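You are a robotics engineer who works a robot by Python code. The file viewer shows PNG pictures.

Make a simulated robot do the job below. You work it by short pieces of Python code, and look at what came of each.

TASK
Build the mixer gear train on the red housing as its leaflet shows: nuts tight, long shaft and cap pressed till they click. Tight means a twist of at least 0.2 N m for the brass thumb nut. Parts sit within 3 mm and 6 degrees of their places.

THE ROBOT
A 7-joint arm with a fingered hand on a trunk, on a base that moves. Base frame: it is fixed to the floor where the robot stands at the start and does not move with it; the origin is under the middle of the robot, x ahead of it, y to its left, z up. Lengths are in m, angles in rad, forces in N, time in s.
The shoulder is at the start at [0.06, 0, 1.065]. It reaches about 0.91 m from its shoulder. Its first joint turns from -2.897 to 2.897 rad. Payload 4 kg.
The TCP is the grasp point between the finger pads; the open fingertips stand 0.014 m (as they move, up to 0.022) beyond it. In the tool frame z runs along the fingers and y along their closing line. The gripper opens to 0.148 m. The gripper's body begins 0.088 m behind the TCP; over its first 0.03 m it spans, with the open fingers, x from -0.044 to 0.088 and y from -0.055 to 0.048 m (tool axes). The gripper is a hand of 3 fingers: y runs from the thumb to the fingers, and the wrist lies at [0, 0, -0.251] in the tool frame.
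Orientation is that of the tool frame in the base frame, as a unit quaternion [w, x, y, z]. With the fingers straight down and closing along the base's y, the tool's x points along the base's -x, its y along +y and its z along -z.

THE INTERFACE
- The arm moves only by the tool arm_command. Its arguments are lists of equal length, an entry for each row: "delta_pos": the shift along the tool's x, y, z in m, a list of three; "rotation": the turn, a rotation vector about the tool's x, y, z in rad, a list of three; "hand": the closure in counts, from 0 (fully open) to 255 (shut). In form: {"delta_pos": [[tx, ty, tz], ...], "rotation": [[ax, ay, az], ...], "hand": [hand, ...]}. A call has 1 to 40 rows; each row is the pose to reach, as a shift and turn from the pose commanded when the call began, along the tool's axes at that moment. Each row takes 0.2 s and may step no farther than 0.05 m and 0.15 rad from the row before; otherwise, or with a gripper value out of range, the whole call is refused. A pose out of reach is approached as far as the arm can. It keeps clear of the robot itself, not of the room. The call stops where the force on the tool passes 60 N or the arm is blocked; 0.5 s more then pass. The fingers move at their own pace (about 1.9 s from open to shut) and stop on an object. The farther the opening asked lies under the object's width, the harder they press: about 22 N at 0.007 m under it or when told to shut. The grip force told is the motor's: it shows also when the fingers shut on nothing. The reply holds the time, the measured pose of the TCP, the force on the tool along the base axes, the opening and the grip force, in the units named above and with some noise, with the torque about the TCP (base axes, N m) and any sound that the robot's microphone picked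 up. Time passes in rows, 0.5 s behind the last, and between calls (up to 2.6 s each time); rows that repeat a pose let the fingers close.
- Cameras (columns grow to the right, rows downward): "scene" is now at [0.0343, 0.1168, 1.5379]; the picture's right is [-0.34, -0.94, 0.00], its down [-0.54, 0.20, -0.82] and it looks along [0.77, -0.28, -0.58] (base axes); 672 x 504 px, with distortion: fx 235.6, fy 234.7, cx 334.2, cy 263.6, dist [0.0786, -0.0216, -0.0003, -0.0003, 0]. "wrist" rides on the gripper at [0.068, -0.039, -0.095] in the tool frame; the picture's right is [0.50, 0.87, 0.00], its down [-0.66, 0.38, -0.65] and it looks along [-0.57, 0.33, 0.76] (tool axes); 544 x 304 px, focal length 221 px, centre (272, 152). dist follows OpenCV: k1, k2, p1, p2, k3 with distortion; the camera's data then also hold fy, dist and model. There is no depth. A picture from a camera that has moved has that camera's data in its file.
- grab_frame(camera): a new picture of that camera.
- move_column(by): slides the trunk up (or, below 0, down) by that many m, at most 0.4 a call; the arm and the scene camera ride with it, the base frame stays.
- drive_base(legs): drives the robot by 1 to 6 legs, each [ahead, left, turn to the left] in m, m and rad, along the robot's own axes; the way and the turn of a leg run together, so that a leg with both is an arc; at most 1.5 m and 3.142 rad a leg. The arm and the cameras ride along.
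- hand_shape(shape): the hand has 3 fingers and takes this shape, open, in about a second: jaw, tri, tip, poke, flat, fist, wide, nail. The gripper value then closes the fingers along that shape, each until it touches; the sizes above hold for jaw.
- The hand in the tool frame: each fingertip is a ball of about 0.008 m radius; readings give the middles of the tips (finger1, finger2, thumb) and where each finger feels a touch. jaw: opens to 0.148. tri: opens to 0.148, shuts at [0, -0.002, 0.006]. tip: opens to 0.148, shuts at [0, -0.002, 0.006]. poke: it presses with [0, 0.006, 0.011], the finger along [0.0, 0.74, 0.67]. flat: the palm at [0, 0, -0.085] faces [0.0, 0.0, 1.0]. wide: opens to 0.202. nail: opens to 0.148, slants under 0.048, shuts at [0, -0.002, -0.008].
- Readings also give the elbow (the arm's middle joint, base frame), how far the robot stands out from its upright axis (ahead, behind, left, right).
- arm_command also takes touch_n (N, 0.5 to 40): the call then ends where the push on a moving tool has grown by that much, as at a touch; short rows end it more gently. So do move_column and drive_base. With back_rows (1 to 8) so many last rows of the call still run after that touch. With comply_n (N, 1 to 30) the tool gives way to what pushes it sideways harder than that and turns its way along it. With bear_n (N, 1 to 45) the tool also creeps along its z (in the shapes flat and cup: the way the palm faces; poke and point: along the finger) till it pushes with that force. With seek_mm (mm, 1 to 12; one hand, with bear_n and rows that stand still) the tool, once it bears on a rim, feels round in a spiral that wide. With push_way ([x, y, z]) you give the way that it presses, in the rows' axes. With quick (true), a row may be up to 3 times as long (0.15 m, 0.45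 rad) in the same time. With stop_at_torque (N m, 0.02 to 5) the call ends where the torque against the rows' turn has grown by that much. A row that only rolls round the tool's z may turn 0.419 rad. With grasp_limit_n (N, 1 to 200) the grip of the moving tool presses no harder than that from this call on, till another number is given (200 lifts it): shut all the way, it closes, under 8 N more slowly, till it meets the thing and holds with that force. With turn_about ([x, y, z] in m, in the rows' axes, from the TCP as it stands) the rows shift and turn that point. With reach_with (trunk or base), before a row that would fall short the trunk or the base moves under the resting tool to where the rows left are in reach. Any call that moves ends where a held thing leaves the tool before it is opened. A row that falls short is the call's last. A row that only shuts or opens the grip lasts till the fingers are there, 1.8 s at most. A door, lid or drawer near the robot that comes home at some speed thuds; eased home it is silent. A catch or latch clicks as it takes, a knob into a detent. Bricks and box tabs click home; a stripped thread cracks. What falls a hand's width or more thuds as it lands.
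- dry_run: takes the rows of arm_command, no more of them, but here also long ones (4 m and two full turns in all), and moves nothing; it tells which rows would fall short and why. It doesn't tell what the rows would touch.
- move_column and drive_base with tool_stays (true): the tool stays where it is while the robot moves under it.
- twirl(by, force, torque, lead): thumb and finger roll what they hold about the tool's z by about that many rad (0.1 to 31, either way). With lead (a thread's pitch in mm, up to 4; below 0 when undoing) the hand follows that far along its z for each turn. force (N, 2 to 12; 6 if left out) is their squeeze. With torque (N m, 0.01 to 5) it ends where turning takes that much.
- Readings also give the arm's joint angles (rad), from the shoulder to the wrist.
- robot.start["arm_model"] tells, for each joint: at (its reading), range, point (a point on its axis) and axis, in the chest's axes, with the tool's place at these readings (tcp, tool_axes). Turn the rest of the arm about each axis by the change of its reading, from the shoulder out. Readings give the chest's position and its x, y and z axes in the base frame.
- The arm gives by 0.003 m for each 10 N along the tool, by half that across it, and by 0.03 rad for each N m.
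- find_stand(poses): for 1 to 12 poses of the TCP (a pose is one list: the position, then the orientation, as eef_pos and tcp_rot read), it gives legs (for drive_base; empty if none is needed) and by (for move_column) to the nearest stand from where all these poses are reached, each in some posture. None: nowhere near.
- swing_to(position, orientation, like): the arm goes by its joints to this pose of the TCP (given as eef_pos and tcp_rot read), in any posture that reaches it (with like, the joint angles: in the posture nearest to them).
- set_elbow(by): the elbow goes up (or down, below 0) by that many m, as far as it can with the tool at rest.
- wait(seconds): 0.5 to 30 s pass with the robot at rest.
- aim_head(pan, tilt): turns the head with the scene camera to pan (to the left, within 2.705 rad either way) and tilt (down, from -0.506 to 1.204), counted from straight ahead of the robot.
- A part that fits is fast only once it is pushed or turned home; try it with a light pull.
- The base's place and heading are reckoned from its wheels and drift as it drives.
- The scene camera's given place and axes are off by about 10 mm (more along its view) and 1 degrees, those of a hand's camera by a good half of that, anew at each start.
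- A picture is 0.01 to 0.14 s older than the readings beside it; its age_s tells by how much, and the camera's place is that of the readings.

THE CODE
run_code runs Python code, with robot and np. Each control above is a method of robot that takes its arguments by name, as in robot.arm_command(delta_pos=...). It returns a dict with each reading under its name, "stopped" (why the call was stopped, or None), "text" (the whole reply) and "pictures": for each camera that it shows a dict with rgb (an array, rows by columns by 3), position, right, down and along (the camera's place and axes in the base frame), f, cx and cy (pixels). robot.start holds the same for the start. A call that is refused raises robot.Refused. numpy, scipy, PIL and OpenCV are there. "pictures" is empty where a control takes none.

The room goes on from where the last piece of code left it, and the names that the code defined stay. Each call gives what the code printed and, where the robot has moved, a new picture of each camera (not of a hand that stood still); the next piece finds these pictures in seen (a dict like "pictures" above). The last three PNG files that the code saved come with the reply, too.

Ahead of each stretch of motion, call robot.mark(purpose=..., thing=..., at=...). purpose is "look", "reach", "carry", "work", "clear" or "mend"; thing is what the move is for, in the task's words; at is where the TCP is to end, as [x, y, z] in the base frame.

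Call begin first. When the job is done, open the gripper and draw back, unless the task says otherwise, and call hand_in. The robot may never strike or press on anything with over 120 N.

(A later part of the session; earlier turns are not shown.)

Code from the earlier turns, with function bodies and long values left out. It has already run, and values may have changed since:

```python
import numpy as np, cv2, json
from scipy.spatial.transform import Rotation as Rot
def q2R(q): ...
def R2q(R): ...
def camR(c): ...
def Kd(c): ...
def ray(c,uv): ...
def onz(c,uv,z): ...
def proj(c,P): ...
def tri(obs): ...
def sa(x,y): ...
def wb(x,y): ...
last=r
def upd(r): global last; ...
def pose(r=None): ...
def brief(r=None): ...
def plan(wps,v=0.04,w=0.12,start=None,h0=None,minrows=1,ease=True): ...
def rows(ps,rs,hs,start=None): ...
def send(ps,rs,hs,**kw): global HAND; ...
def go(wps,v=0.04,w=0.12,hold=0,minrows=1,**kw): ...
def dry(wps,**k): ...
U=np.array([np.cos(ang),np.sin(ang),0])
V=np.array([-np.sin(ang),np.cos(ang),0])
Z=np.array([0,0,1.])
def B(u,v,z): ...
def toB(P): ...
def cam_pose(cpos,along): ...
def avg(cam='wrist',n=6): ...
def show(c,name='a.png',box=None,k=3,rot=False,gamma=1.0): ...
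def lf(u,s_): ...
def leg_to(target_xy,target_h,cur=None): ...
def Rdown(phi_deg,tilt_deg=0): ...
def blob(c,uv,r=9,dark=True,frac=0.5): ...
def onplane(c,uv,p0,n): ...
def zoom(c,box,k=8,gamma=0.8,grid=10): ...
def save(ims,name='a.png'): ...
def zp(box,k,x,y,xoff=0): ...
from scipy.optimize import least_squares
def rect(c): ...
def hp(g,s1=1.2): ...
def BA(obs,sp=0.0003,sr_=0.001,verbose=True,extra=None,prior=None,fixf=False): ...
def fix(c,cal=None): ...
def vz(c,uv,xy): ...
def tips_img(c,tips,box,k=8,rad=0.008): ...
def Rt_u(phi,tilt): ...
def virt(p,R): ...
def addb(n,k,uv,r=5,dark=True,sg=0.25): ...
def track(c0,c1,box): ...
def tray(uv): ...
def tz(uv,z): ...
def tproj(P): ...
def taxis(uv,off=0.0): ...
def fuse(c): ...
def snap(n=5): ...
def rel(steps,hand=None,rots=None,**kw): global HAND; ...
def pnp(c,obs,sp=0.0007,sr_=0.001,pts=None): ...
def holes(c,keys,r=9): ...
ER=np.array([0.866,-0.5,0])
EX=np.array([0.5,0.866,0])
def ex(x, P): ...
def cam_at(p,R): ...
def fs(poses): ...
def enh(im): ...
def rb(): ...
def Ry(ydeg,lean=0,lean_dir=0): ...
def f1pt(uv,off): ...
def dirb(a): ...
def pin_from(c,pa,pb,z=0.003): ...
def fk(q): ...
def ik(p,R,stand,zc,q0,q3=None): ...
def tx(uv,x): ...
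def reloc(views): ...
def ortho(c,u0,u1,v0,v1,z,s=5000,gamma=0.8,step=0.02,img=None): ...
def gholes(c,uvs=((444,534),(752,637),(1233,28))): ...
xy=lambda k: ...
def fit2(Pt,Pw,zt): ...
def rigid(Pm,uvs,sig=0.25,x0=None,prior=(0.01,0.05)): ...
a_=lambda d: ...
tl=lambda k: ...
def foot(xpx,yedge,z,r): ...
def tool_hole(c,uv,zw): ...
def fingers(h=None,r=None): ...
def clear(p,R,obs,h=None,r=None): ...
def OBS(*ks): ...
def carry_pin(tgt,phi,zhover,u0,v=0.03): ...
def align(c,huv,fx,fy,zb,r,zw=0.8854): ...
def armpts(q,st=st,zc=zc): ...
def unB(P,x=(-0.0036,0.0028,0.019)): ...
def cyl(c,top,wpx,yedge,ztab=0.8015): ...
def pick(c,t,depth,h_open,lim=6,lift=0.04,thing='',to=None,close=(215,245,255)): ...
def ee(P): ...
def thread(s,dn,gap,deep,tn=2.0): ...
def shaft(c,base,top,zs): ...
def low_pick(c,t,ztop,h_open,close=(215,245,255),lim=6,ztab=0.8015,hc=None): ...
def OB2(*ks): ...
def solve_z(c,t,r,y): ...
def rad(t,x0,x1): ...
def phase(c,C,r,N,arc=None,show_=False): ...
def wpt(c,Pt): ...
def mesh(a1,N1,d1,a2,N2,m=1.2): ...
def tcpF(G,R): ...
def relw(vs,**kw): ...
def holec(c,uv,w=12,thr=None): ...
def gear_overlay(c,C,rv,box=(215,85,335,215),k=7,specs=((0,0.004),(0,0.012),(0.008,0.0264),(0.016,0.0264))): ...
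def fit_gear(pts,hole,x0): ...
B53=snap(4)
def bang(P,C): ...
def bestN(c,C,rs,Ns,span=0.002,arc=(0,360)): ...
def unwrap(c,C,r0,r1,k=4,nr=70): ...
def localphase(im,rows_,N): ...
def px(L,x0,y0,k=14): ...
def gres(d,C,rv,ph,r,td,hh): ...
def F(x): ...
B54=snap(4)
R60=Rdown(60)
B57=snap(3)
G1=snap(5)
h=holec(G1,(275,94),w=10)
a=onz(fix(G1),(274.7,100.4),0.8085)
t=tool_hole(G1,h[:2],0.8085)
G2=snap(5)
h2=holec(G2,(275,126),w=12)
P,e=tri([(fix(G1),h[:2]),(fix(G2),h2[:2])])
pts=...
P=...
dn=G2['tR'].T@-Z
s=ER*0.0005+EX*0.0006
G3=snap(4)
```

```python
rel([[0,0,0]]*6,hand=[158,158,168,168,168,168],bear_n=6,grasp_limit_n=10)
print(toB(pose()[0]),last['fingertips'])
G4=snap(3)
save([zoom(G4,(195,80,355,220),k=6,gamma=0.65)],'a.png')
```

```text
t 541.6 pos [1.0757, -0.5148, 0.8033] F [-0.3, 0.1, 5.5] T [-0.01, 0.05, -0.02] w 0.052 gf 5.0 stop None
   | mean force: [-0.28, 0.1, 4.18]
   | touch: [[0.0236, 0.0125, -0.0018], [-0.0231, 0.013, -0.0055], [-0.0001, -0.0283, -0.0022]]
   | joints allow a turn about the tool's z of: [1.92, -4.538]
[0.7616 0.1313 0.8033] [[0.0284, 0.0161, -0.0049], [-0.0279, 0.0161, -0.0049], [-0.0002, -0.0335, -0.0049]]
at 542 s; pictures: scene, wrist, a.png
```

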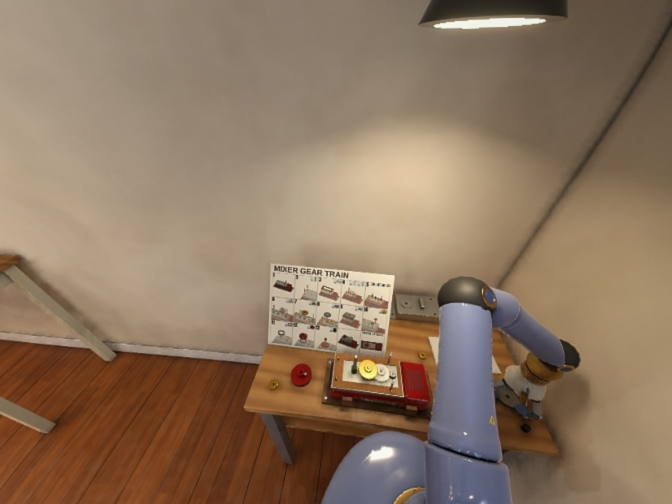

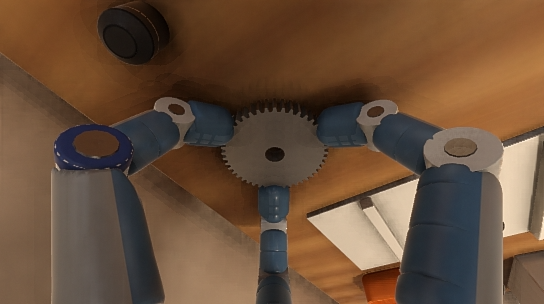

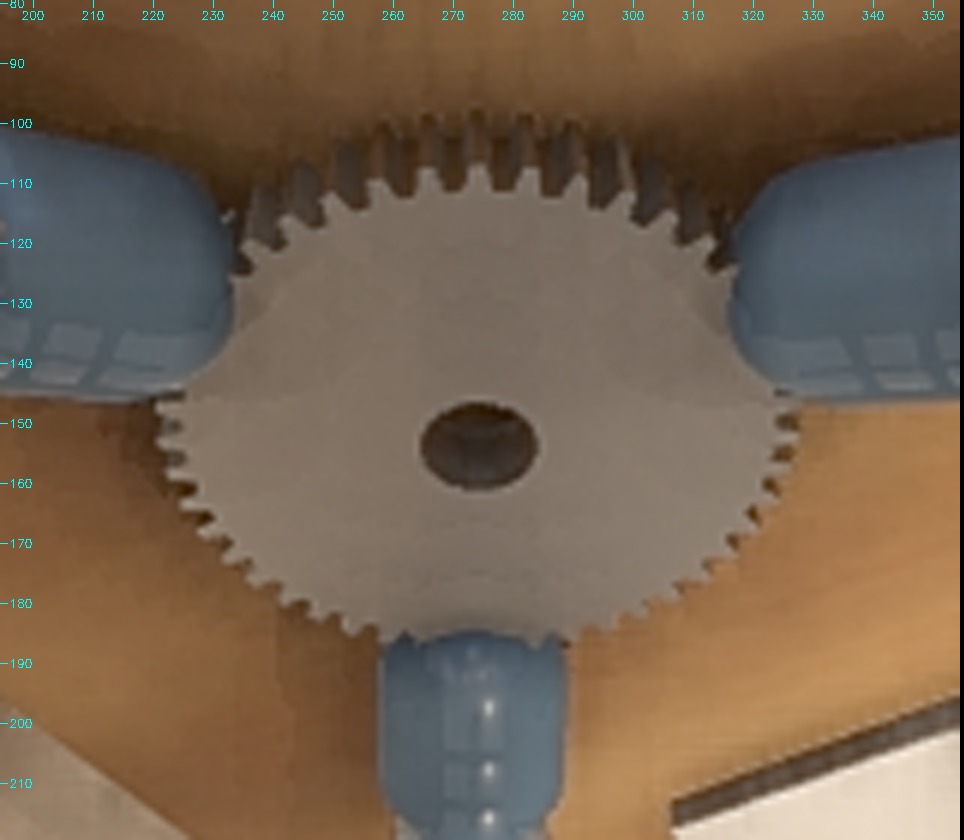

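```python
rel([[0,0,0]]*3,hand=[200,255,255],bear_n=6,grasp_limit_n=10)
print(toB(pose()[0]),last['fingertips'])
G5=snap(2)
robot.mark(purpose='carry',thing='grey gear',at=list(map(float,B(0.299,0.092,0.916))))
rel([[0,0,-d] for d in (0.002,0.005,0.009,0.014)])
print(toB(pose()[0]),last['fingertips'])
G6=snap(3)
print(holec(G4,(274,154),w=14),holec(G5,(274,154),w=14),holec(G6,(274,150),w=14))
save([zoom(G5,(205,85,345,205),k=5,gamma=0.65),zoom(G6,(205,85,345,205),k=5,gamma=0.65)],'a.png')
```

```text
t 542.4 pos [1.0756, -0.5149, 0.8032] F [0.3, -0.2, 5.9] T [0.01, 0.03, 0.01] w 0.052 gf 9.6 stop None
   | mean force: [-0.42, -0.41, 5.33]
   | touch: [[0.0242, 0.013, -0.0032], [-0.0233, 0.0136, -0.0055], [-0.0002, -0.0264, -0.0029]]
   | joints allow a turn about the tool's z of: [1.92, -4.538]
[0.7616 0.1312 0.8032] [[0.0284, 0.0161, -0.0049], [-0.0282, 0.0158, -0.0054], [-0.0002, -0.0335, -0.0049]]
t 543.6 pos [1.0741, -0.5139, 0.8152] F [-1.0, -0.1, -1.9] T [-0.01, 0.0, -0.01] w 0.0522 gf 9.7 stop None
   | touch: [[0.0235, 0.0131, -0.0049], [-0.0225, 0.0134, -0.0047], [-0.0002, -0.0271, -0.0047]]
   | joints allow a turn about the tool's z of: [1.92, -4.538]
[0.7598 0.1314 0.8152] [[0.0284, 0.0161, -0.0049], [-0.0282, 0.0155, -0.0058], [-0.0002, -0.0335, -0.0049]]
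[274.35 153.9   19.5   14.62] [274.36 153.84  19.5   14.75] [274.1  153.08  18.38  14.5 ]
at 544 s; pictures: scene, wrist, a.png
```

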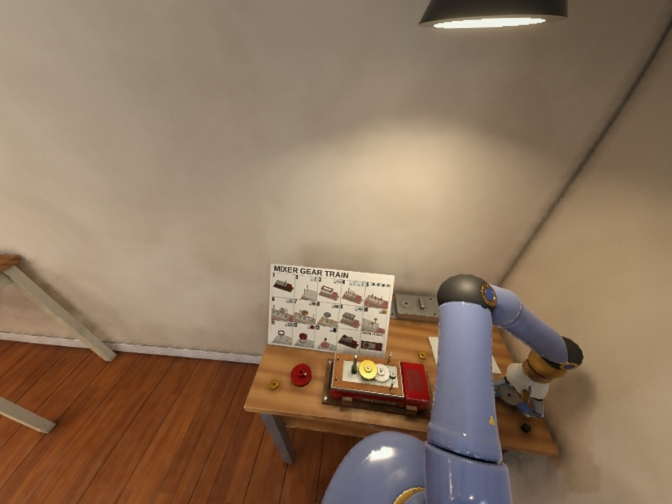

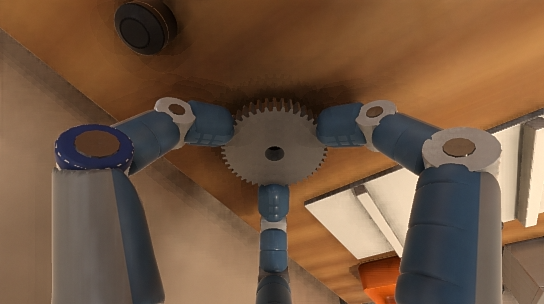

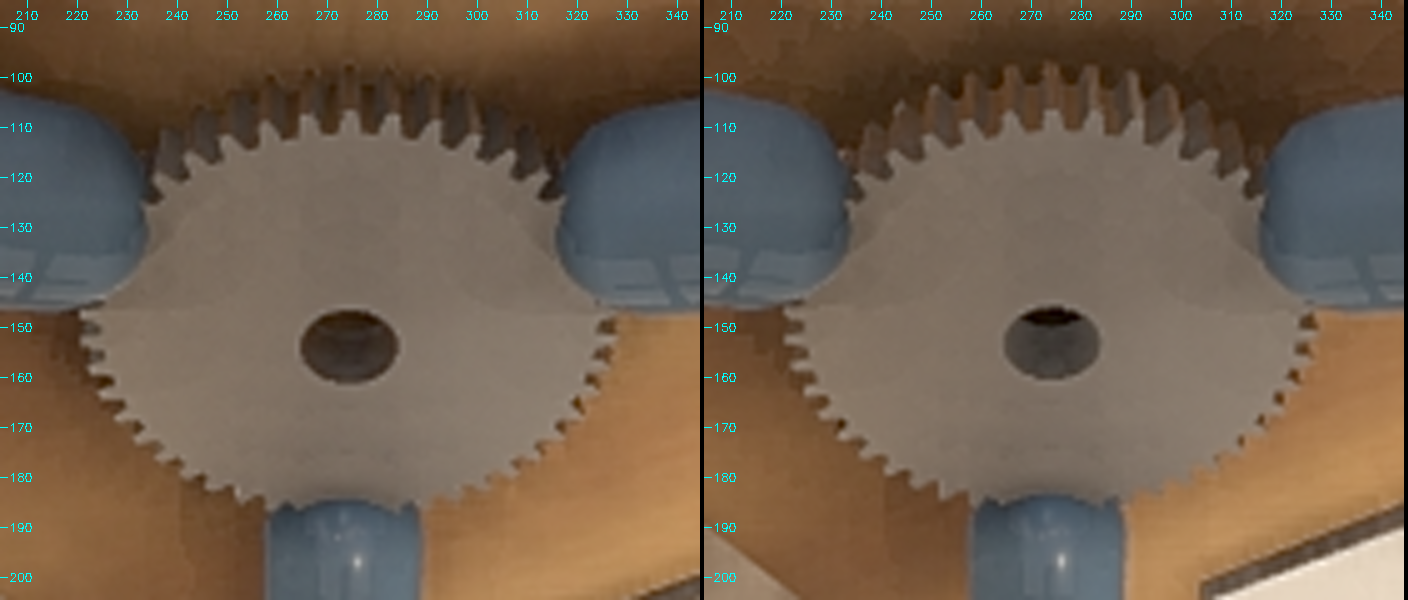

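```python
upd(robot.wait(seconds=2)); brief(); print(last['fingertips'])
G7=snap(3)
def shift(a,b,box):
    ga=a['rgb'][box[1]:box[3],box[0]:box[2]].astype(np.float32).mean(2);gb=b['rgb'][box[1]:box[3],box[0]:box[2]].astype(np.float32).mean(2)
    w=np.eye(2,3,dtype=np.float32);cc,w=cv2.findTransformECC(ga,gb,w,cv2.MOTION_TRANSLATION,(3,100,1e-5),None,1);return np.round(w[:,2],2),round(cc,3)
print(shift(G6,G7,(258,140,291,168)),shift(G6,G7,(255,102,295,118)))
save([zoom(G6,(205,85,345,205),k=5,gamma=0.65),zoom(G7,(205,85,345,205),k=5,gamma=0.65)],'a.png')
```

```text
t 545.6 pos [1.0742, -0.514, 0.8149] F [0.3, 0.3, -1.3] T [0.01, 0.01, 0.03] w 0.0522 gf 9.6 stop None
   | mean force: [-0.13, 0.01, -1.48]
   | touch: [[0.0245, 0.0127, -0.0045], [-0.0227, 0.0133, -0.0049], [0.0001, -0.0265, -0.0055]]
[[0.0284, 0.0161, -0.0049], [-0.0282, 0.0155, -0.0058], [-0.0002, -0.0335, -0.0049]]
(array([ 0.02, -0.12], dtype=float32), 0.993) (array([-0.07, -0.15], dtype=float32), 0.987)
at 546 s; pictures: scene, wrist, a.png
```

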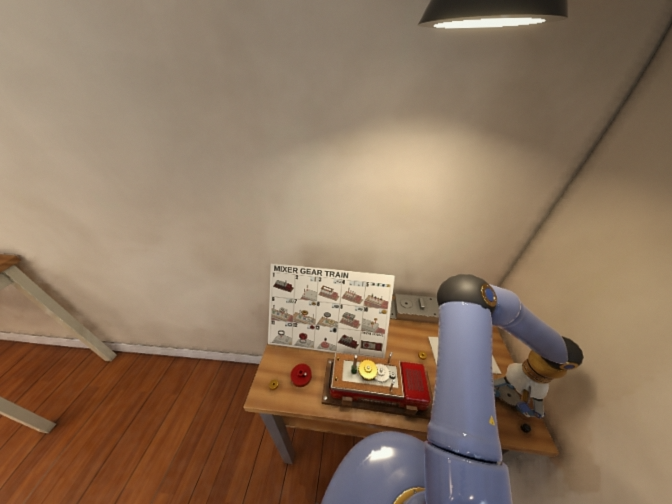

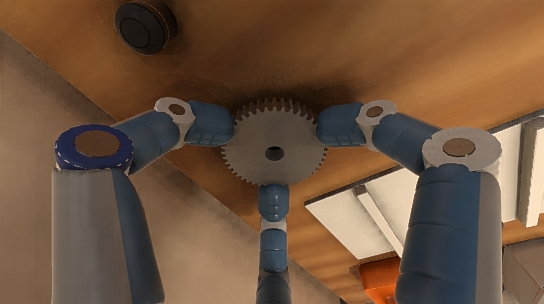

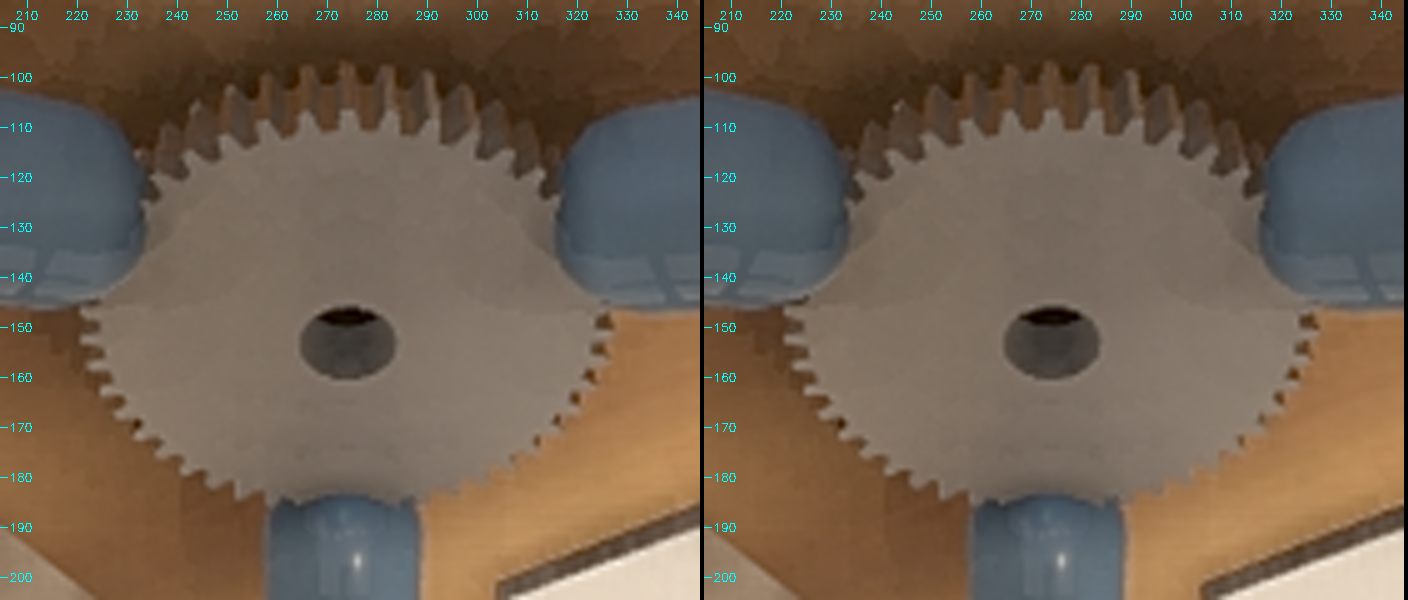

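```python
p0,R0=pose(); b0=toB(p0)
SL=B(0.299,0.092,0.9732); d60=np.cos(np.radians(60))*U+np.sin(np.radians(60))*V
hov=SL+d60*0.041+Z*0.012
wp=[(B(b0[0]-0.012,b0[1],0.85),R60,255),(B(0.65,0.13,0.93),R60,255),(B(0.48,0.128,0.985),R60,255),(hov,R60,255)]
r=go(wp,v=0.032,w=0.1)
print(toB(pose()[0]),last['joint angles'],last['fingertips'])
G8=snap(5); show(G8,'a.png',k=2); save([zoom(G8,(205,30,345,190),k=6,gamma=0.7)],'b.png')
print(holec(G8,(274,153),w=14))
```

```text
t 549.3 pos [0.676, -0.3288, 0.9845] F [-0.3, -0.6, -2.5] T [0.02, 0.01, 0.03] w 0.0522 gf 10.2 stop None
   | touch: [[0.0245, 0.0137, -0.0049], [-0.0234, 0.0134, -0.0051], [0.0006, -0.0268, -0.0047]]
   | joints allow a turn about the tool's z of: [1.047, -5.585]
[0.3208 0.1286 0.9845] [-1.468, 0.892, -1.522, 2.114, -2.159, -1.204, 2.101] [[0.0284, 0.0161, -0.0049], [-0.0269, 0.016, -0.0048], [-0.0002, -0.0335, -0.0049]]
[274.14 154.07  18.75  12.38]
at 549 s; pictures: scene, wrist, a.png, b.png
```

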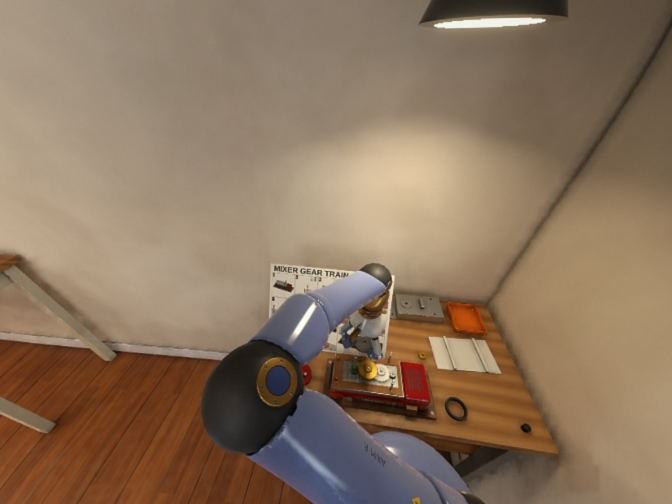

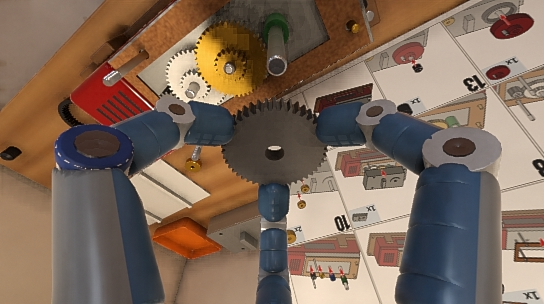

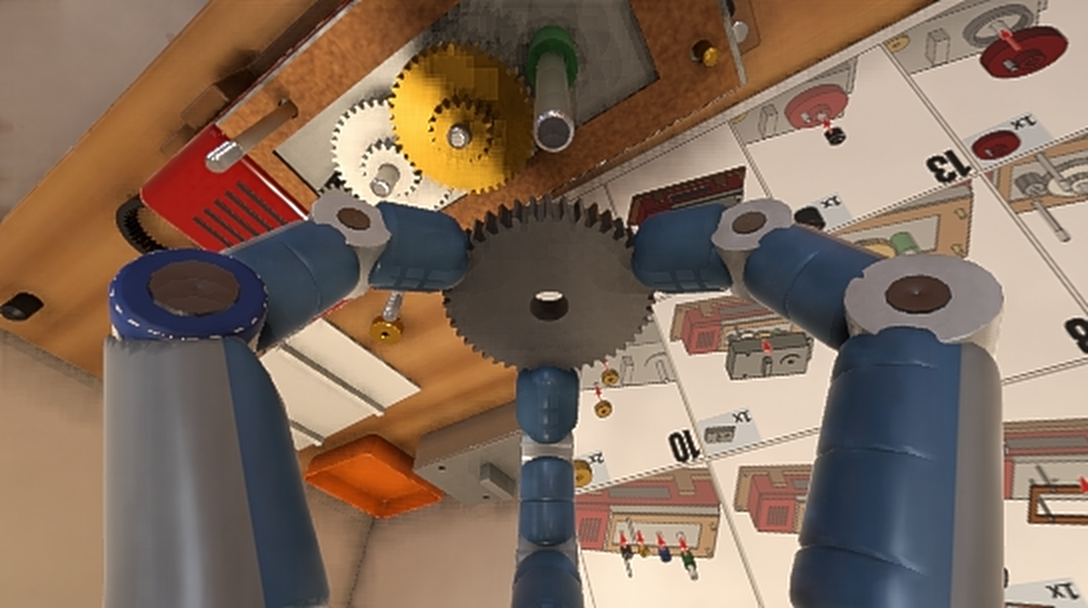

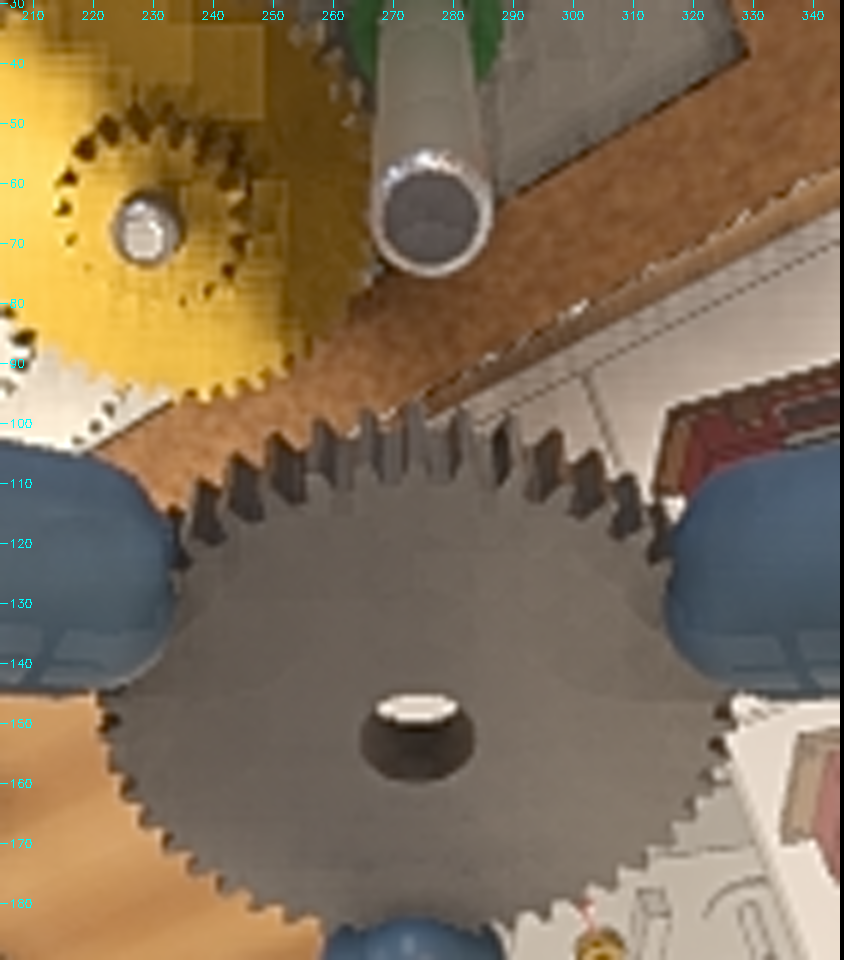

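```python
c=G8; dn=c['tR'].T@-Z; print(dn,toB(c['tp']))
save([zoom(c,(205,40,295,95),k=12,gamma=1.0)],'a.png'); save([zoom(c,(215,92,335,192),k=9,gamma=0.6)],'b.png')
for z in (0.9712,0.9732,0.9752):
    t=tool_hole(c,(276.3,65.7),z); print(z,ee(t),toB(wpt(c,t)),'d',np.linalg.norm(tool_hole(c,(266.2,64.5),z-0.001)-tool_hole(c,(286.6,64.5),z-0.001)))
print('sM top',toB(onz(fix(c),(228.5,68.8),0.923)))
P,e=tri([(fix(G8),(276.3,65.7)),(fix(B54),(362.3,201))]);print(toB(P),e)
```

```text
[ 0.0028 -0.0002  1.    ] [0.32   0.1289 0.9849]
0.9712 ER 40.25 EX 0.01 z 13.57 [0.2998 0.0941 0.9712] d 0.010103824086420472
0.9732 ER 40.97 EX -0.03 z 11.56 [0.2995 0.0934 0.9732] d 0.009921455358884631
0.9752 ER 41.69 EX -0.08 z 9.56 [0.2991 0.0928 0.9752] d 0.009739086631348735
sM top [0.3384 0.0947 0.923 ]
[0.2994 0.0936 0.9716] [0.0005, 0.0005]
at 549 s; pictures: a.png, b.png
```

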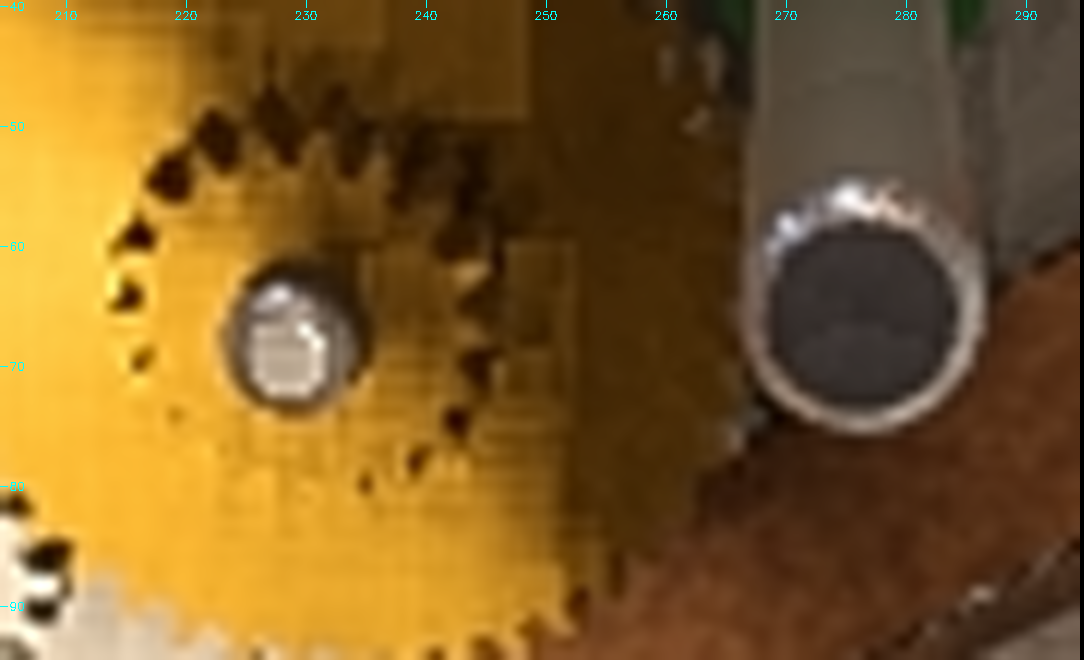

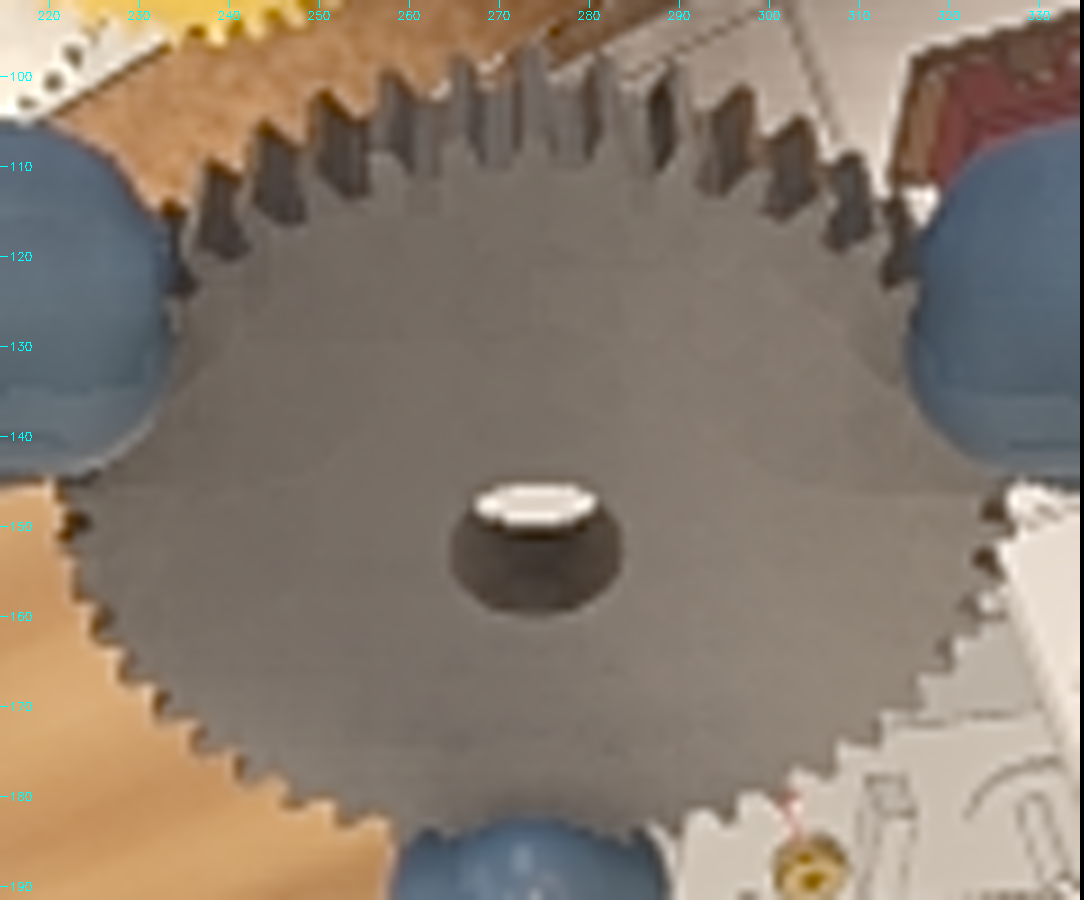

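```python
bot=list(zip(range(-6,7),px([(170,202),(217,162),(268,122),(325,91),(392,68),(460,55),(533,48),(605,56),(678,66),(745,87),(803,118),(853,155),(897,197)],215,92,9)))
far=px([(345,826),(293,810),(723,826),(680,837),(59,535),(1010,530),(127,683),(877,743)],215,92,9)
def gres2(x,r):
    C=x[:3];R=Rot.from_rotvec([x[4],x[5],0]).as_matrix();n=R[:,2];o=list((tproj(C)[0]-(274.06,152.5))*2)
    for i,uv in bot:
        a=x[3]+i*2*np.pi/45;P=C+n*0.0081+R@(r*(np.cos(a)*ER+np.sin(a)*EX));o+=list(tproj(P)[0]-uv)
    for uv in far:
        oo,v=tray(uv);P=oo+v*((C-oo)@n)/(v@n);o.append((np.linalg.norm(P-C)-r)*1200)
    return np.array(o)
for r_ in (0.0291,0.02937):
    s_=least_squares(gres2,[0,0,-0.005,0,0,0],args=(r_,),x_scale='jac');x=s_.x;n=Rot.from_rotvec([x[4],x[5],0]).as_matrix()[:,2]
    print(r_,ee(x[:3]),'bottom',ee(x[:3]+n*0.0081),np.degrees(x[3:]),np.sqrt(np.mean(s_.fun**2)))
Cg=wpt(c,x[:3]); ag=bang(wpt(c,x[:3]+np.cos(x[3])*ER+np.sin(x[3])*EX),Cg); print('grey tooth at',ag)
Ch=onz(fix(c),(228.5,68.8),0.923); Ch[2]=0.9186; print(proj(fix(c),Ch))
for uv in [(243.6,62.3),(244.5,67.2),(241.4,57.6),(236.6,53.5),(231.0,51.6),(225.6,51.4),(220.6,53.2),(217.0,57.0),(215.0,61.6),(244,72.2)]:
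    P=onz(fix(c),uv,0.9186); print(uv,round(bang(P,Ch),1),round(bang(P,Ch)%20,1),round(np.linalg.norm(P-Ch),4))
print(phase(c,Ch,(0.0105,0.011,0.0115,0.012),18))
Ch2=onz(fix(B57),(275.0,158.0),0.923);Ch2[2]=0.9186
print(phase(B57,Ch2,(0.0105,0.011,0.0115,0.012),18,arc=(150,390)))
for uv in [(275.8,136.2),(268.6,137.2),(282.7,137.5),(262.3,140.2),(288.8,140.6)]:
    P=onz(fix(B57),uv,0.9186); print(uv,round(bang(P,Ch2),1),round(bang(P,Ch2)%20,1),round(np.linalg.norm(P-Ch2),4))
```

```text
0.0291 ER -1.31 EX -0.55 z -3.40 bottom ER -1.53 EX -0.62 z 4.70 [-0.7967 -0.3604 -1.5966] 0.3014335878183907
0.02937 ER -2.04 EX -0.54 z -2.54 bottom ER -2.27 EX -0.61 z 5.56 [-0.7956 -0.3945 -1.6612] 0.31482837739395597
grey tooth at -119.35778471416414
[[229.3963  66.5409]]
(243.6, 62.3) 166.3 6.3 0.0111
(244.5, 67.2) 147.9 7.9 0.011
(241.4, 57.6) -175.5 4.5 0.0113
(236.6, 53.5) -153.9 6.1 0.011
(231.0, 51.6) -132.8 7.2 0.0107
(225.6, 51.4) -112.4 7.6 0.0106
(220.6, 53.2) -91.3 8.7 0.0106
(217.0, 57.0) -69.8 10.2 0.0104
(215.0, 61.6) -49.2 10.8 0.0105
(244, 72.2) 128.4 8.4 0.0111
power {14: 0.43, 15: 0.39, 16: 0.42, 17: 1.0, 18: 0.94, 19: 0.15, 20: 0.09, 21: 0.14, 22: 0.31}
7.89374170311819
power {14: 0.05, 15: 0.11, 16: 0.18, 17: 0.71, 18: 1.0, 19: 0.73, 20: 0.22, 21: 0.07, 22: 0.1}
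8.732335471905015
(275.8, 136.2) -91.4 8.6 0.0113
(268.6, 137.2) -72.0 8.0 0.0111
(282.7, 137.5) -110.4 9.6 0.0111
(262.3, 140.2) -51.9 8.1 0.0109
(288.8, 140.6) -130.4 9.6 0.011
at 549 s; pictures: none, as the robot has not moved
```

```python
turn=mesh(ag,45,1.9,8.3,18); print(turn)
Tsh=wpt(G8,ER*0.0407+EX*-0.00003+np.array([0,0,0.0122])); Gt=ER*-0.0004+EX*-0.0006+np.array([0,0,0.0034])
s=(ER*0.0411+EX*0.00057)+dn*0.003; rz=np.array([0,0,-np.radians(turn)])
ks=(0.15,0.45,0.75,0.93,1,1)
rel([s*k for k in ks],rots=[rz*k for k in ks])
G9=snap(5); e=(Tsh-G9['tp'])@G9['tR']; print('shaft',ee(e),'gear',ee(Gt),G9['tR'].T@-Z, toB(G9['tp']))
print(holec(G9,(274,155),w=14))
save([zoom(G9,(205,40,345,195),k=6,gamma=0.7)],'b.png')
```

```text
2.697784714164129
t 550.6 pos [0.6414, -0.3519, 0.9814] F [0.3, 0.5, -1.8] T [0.02, -0.01, -0.01] w 0.0522 gf 10.3 stop None
   | touch: [[0.0242, 0.0125, -0.004], [-0.0227, 0.0129, -0.0056], [-0.0001, -0.0269, -0.0046]]
   | joints allow a turn about the tool's z of: [1.047, -5.76]
shaft ER -0.73 EX 0.54 z 8.49 gear ER -0.40 EX -0.60 z 3.40 [0.002  0.0038 1.    ] [0.2997 0.0928 0.9811]
[274.06 153.61  19.    14.38]
at 551 s; pictures: scene, wrist, b.png
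```

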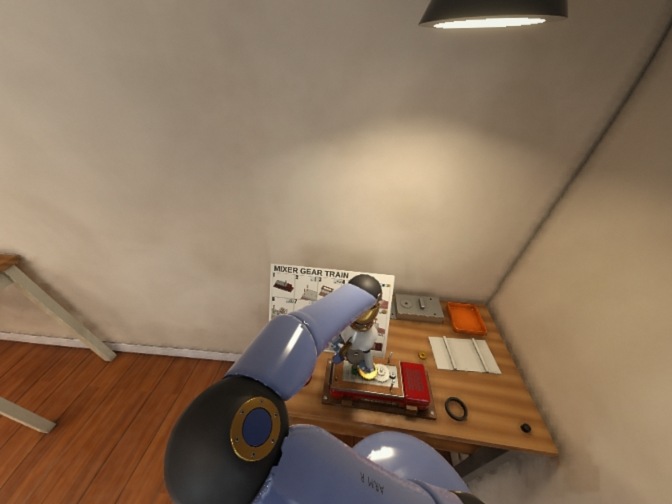

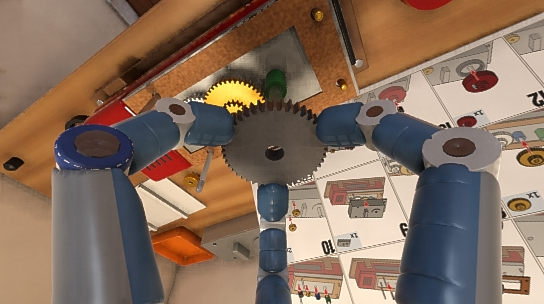

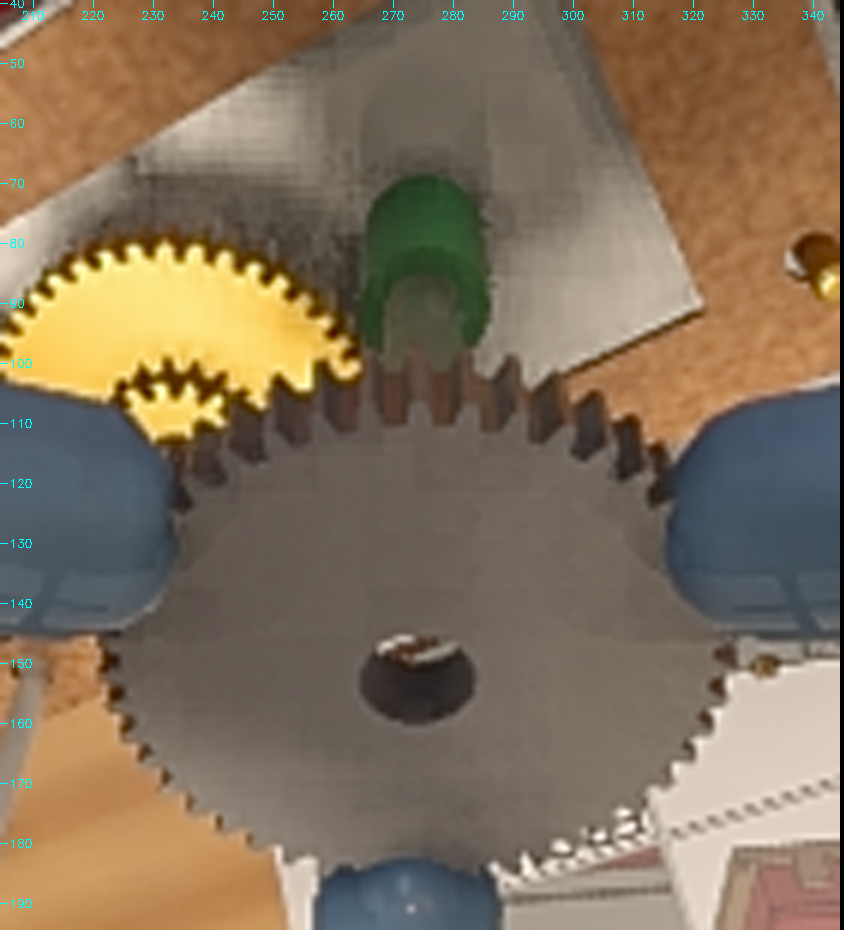

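```python
dn=G9['tR'].T@-Z; s=EX*0.00115+ER*-0.0003; z0=pose()[0][2]
st=[s*0.8+dn*0.001]+[s+dn*d for d in (0.0025,0.004,0.005,0.006,0.0075,0.010,0.014,0.019,0.024,0.029,0.034,0.039,0.044,0.049,0.054,0.058,0.061,0.064,0.066,0.068,0.070)]
rel(st,touch_n=3.5)
print(z0-pose()[0][2],toB(pose()[0]),last['fingertips'])
G10=snap(4); save([zoom(G10,(175,60,375,240),k=5,gamma=0.7)],'b.png')
```

```text
t 555.8 pos [0.6398, -0.3517, 0.9147] F [0.6, 0.0, 0.5] T [0.02, 0.0, 0.0] w 0.0521 gf 9.9 stop stopped in row 22: the force on the tool changed by as much as was asked; the commanded pose now lies on the row's line, as far along as the tool got
   | touch: [[0.0237, 0.0121, -0.0053], [-0.0229, 0.0128, -0.005], [0.0003, -0.0275, -0.0053]]
   | joints allow a turn about the tool's z of: [1.047, -5.76]
   | stopped in row 22: the force on the tool changed by as much as was asked; the commanded pose now lies on the row's line, as far along as the tool got
0.06670000000000009 [0.2979 0.0925 0.9147] [[0.0284, 0.0161, -0.0049], [-0.0279, 0.0156, -0.0048], [-0.0001, -0.0316, -0.0051]]
at 556 s; pictures: scene, wrist, b.png
```

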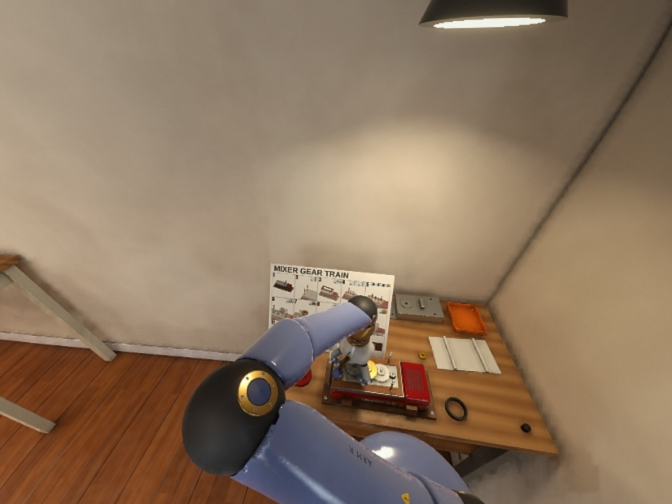

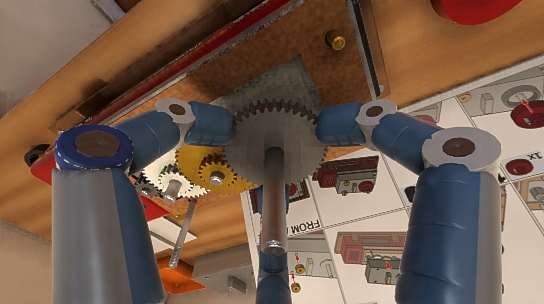

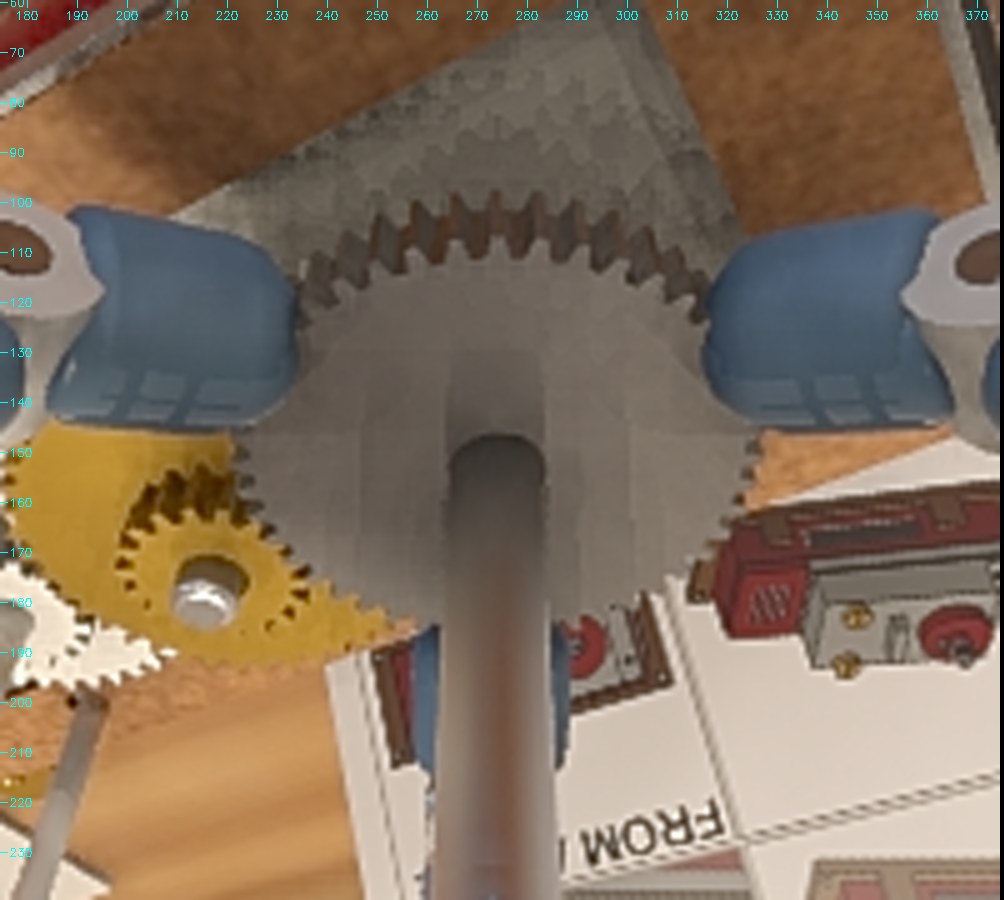

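```python
p0,R0=pose(); SLtrue=wpt(G10,Gt); print(toB(SLtrue))
stop=B(0.335,0.115,1.005)
robot.mark(purpose='clear',thing='grey gear',at=list(map(float,stop)))
rel([[0,0,0]]*1,hand=[157])
go([(p0+Z*0.03,R0,157),(p0+Z*0.072,R0,157),(stop,Rdown(90),157)],v=0.035,w=0.13)
upd(robot.hand_shape(shape='jaw')); HAND=0; brief()
C1=snap(5); show(C1,'a.png',k=2); save([zoom(C1,(150,20,400,150),k=5,gamma=0.8)],'b.png')
```

```text
[0.2992 0.0924 0.9106]
t 556.8 pos [0.6396, -0.3516, 0.9144] F [-0.1, 0.3, -0.4] T [0.02, -0.01, -0.01] w 0.0562 gf 0.0 stop None
   | mean force: [0.25, -0.01, 0.52]
   | joints allow a turn about the tool's z of: [1.047, -5.76]
t 558.8 pos [0.683, -0.3471, 1.003] F [-0.2, -1.0, -0.2] T [0.01, 0.0, -0.01] w 0.0565 gf 0.0 stop None
   | joints allow a turn about the tool's z of: [1.745, -5.061]
t 559.7 pos [0.6829, -0.3472, 1.003] F [-0.3, 0.0, 0.2] T [-0.01, 0.02, -0.01] w 0.139 gf 0.1 stop None
at 560 s; pictures: scene, wrist, a.png, b.png
```

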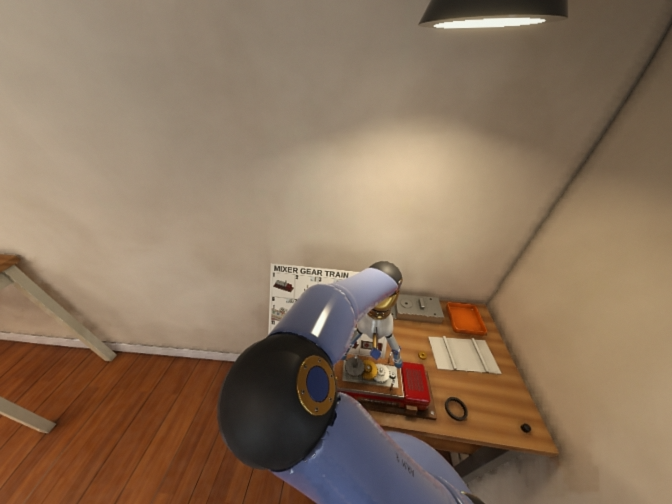

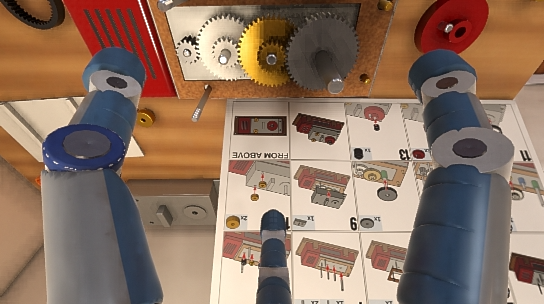

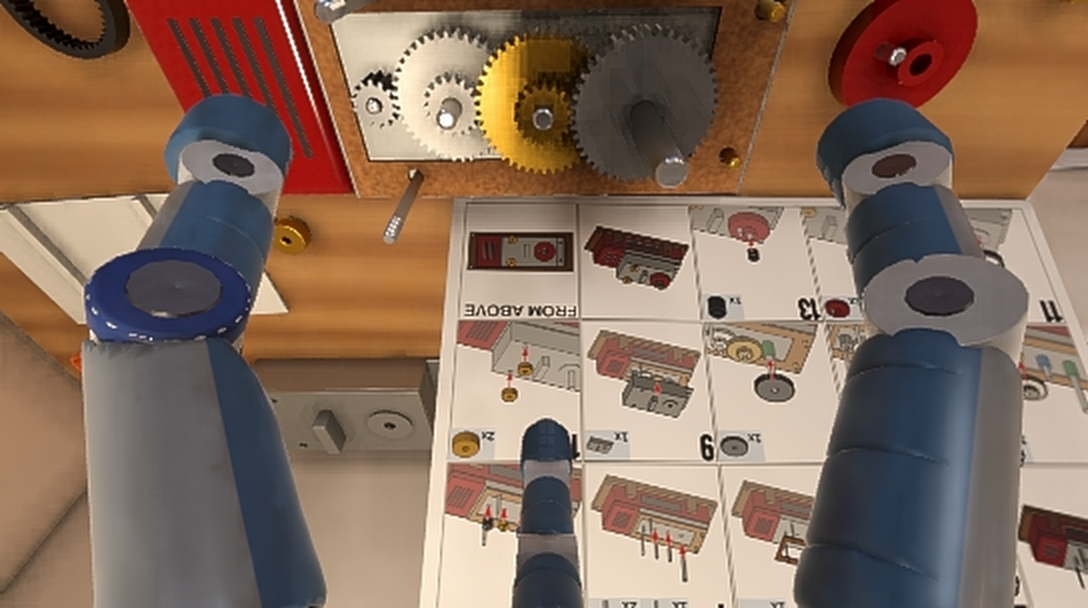

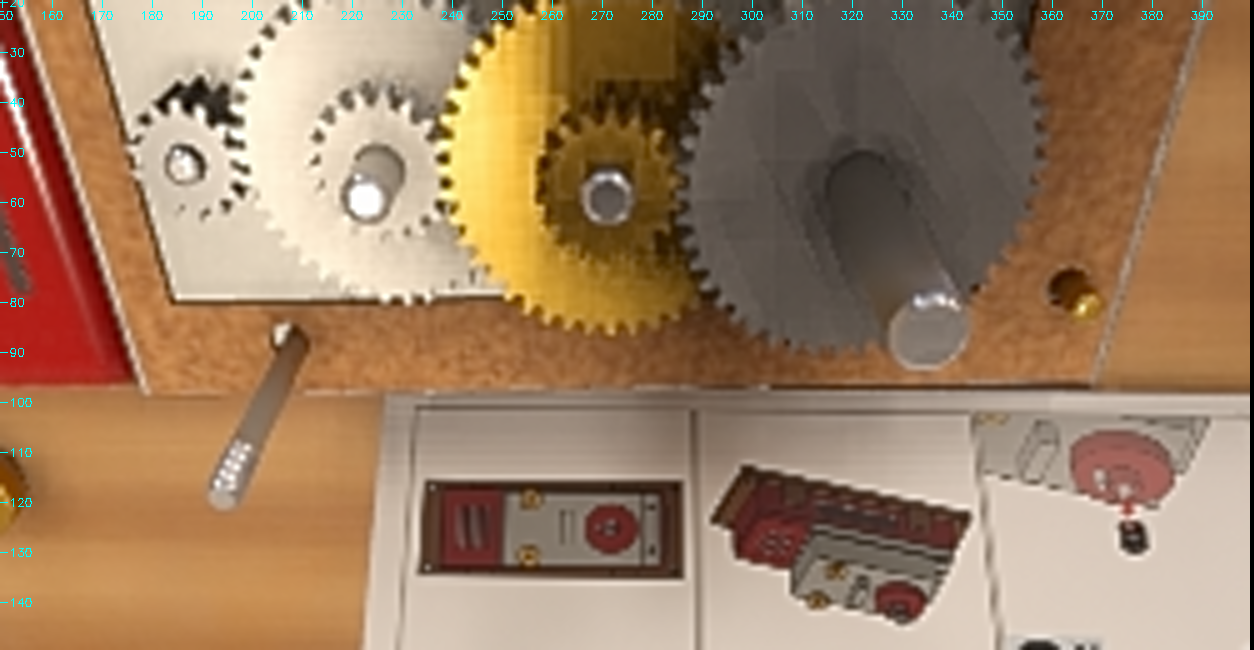

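```python
save([zoom(C1,(150,0,250,130),k=7),zoom(C1,(320,0,410,130),k=7)],'a.png')
show(C1,'b.png',box=(215,95,440,240),k=6,rot=True,gamma=1.2)
save([zoom(B53,(160,15,230,120),k=6),zoom(B54,(110,40,210,215),k=5),zoom(G10,(160,170,230,280),k=7)],'c.png')
```

```text
at 560 s; pictures: a.png, b.png, c.png
```

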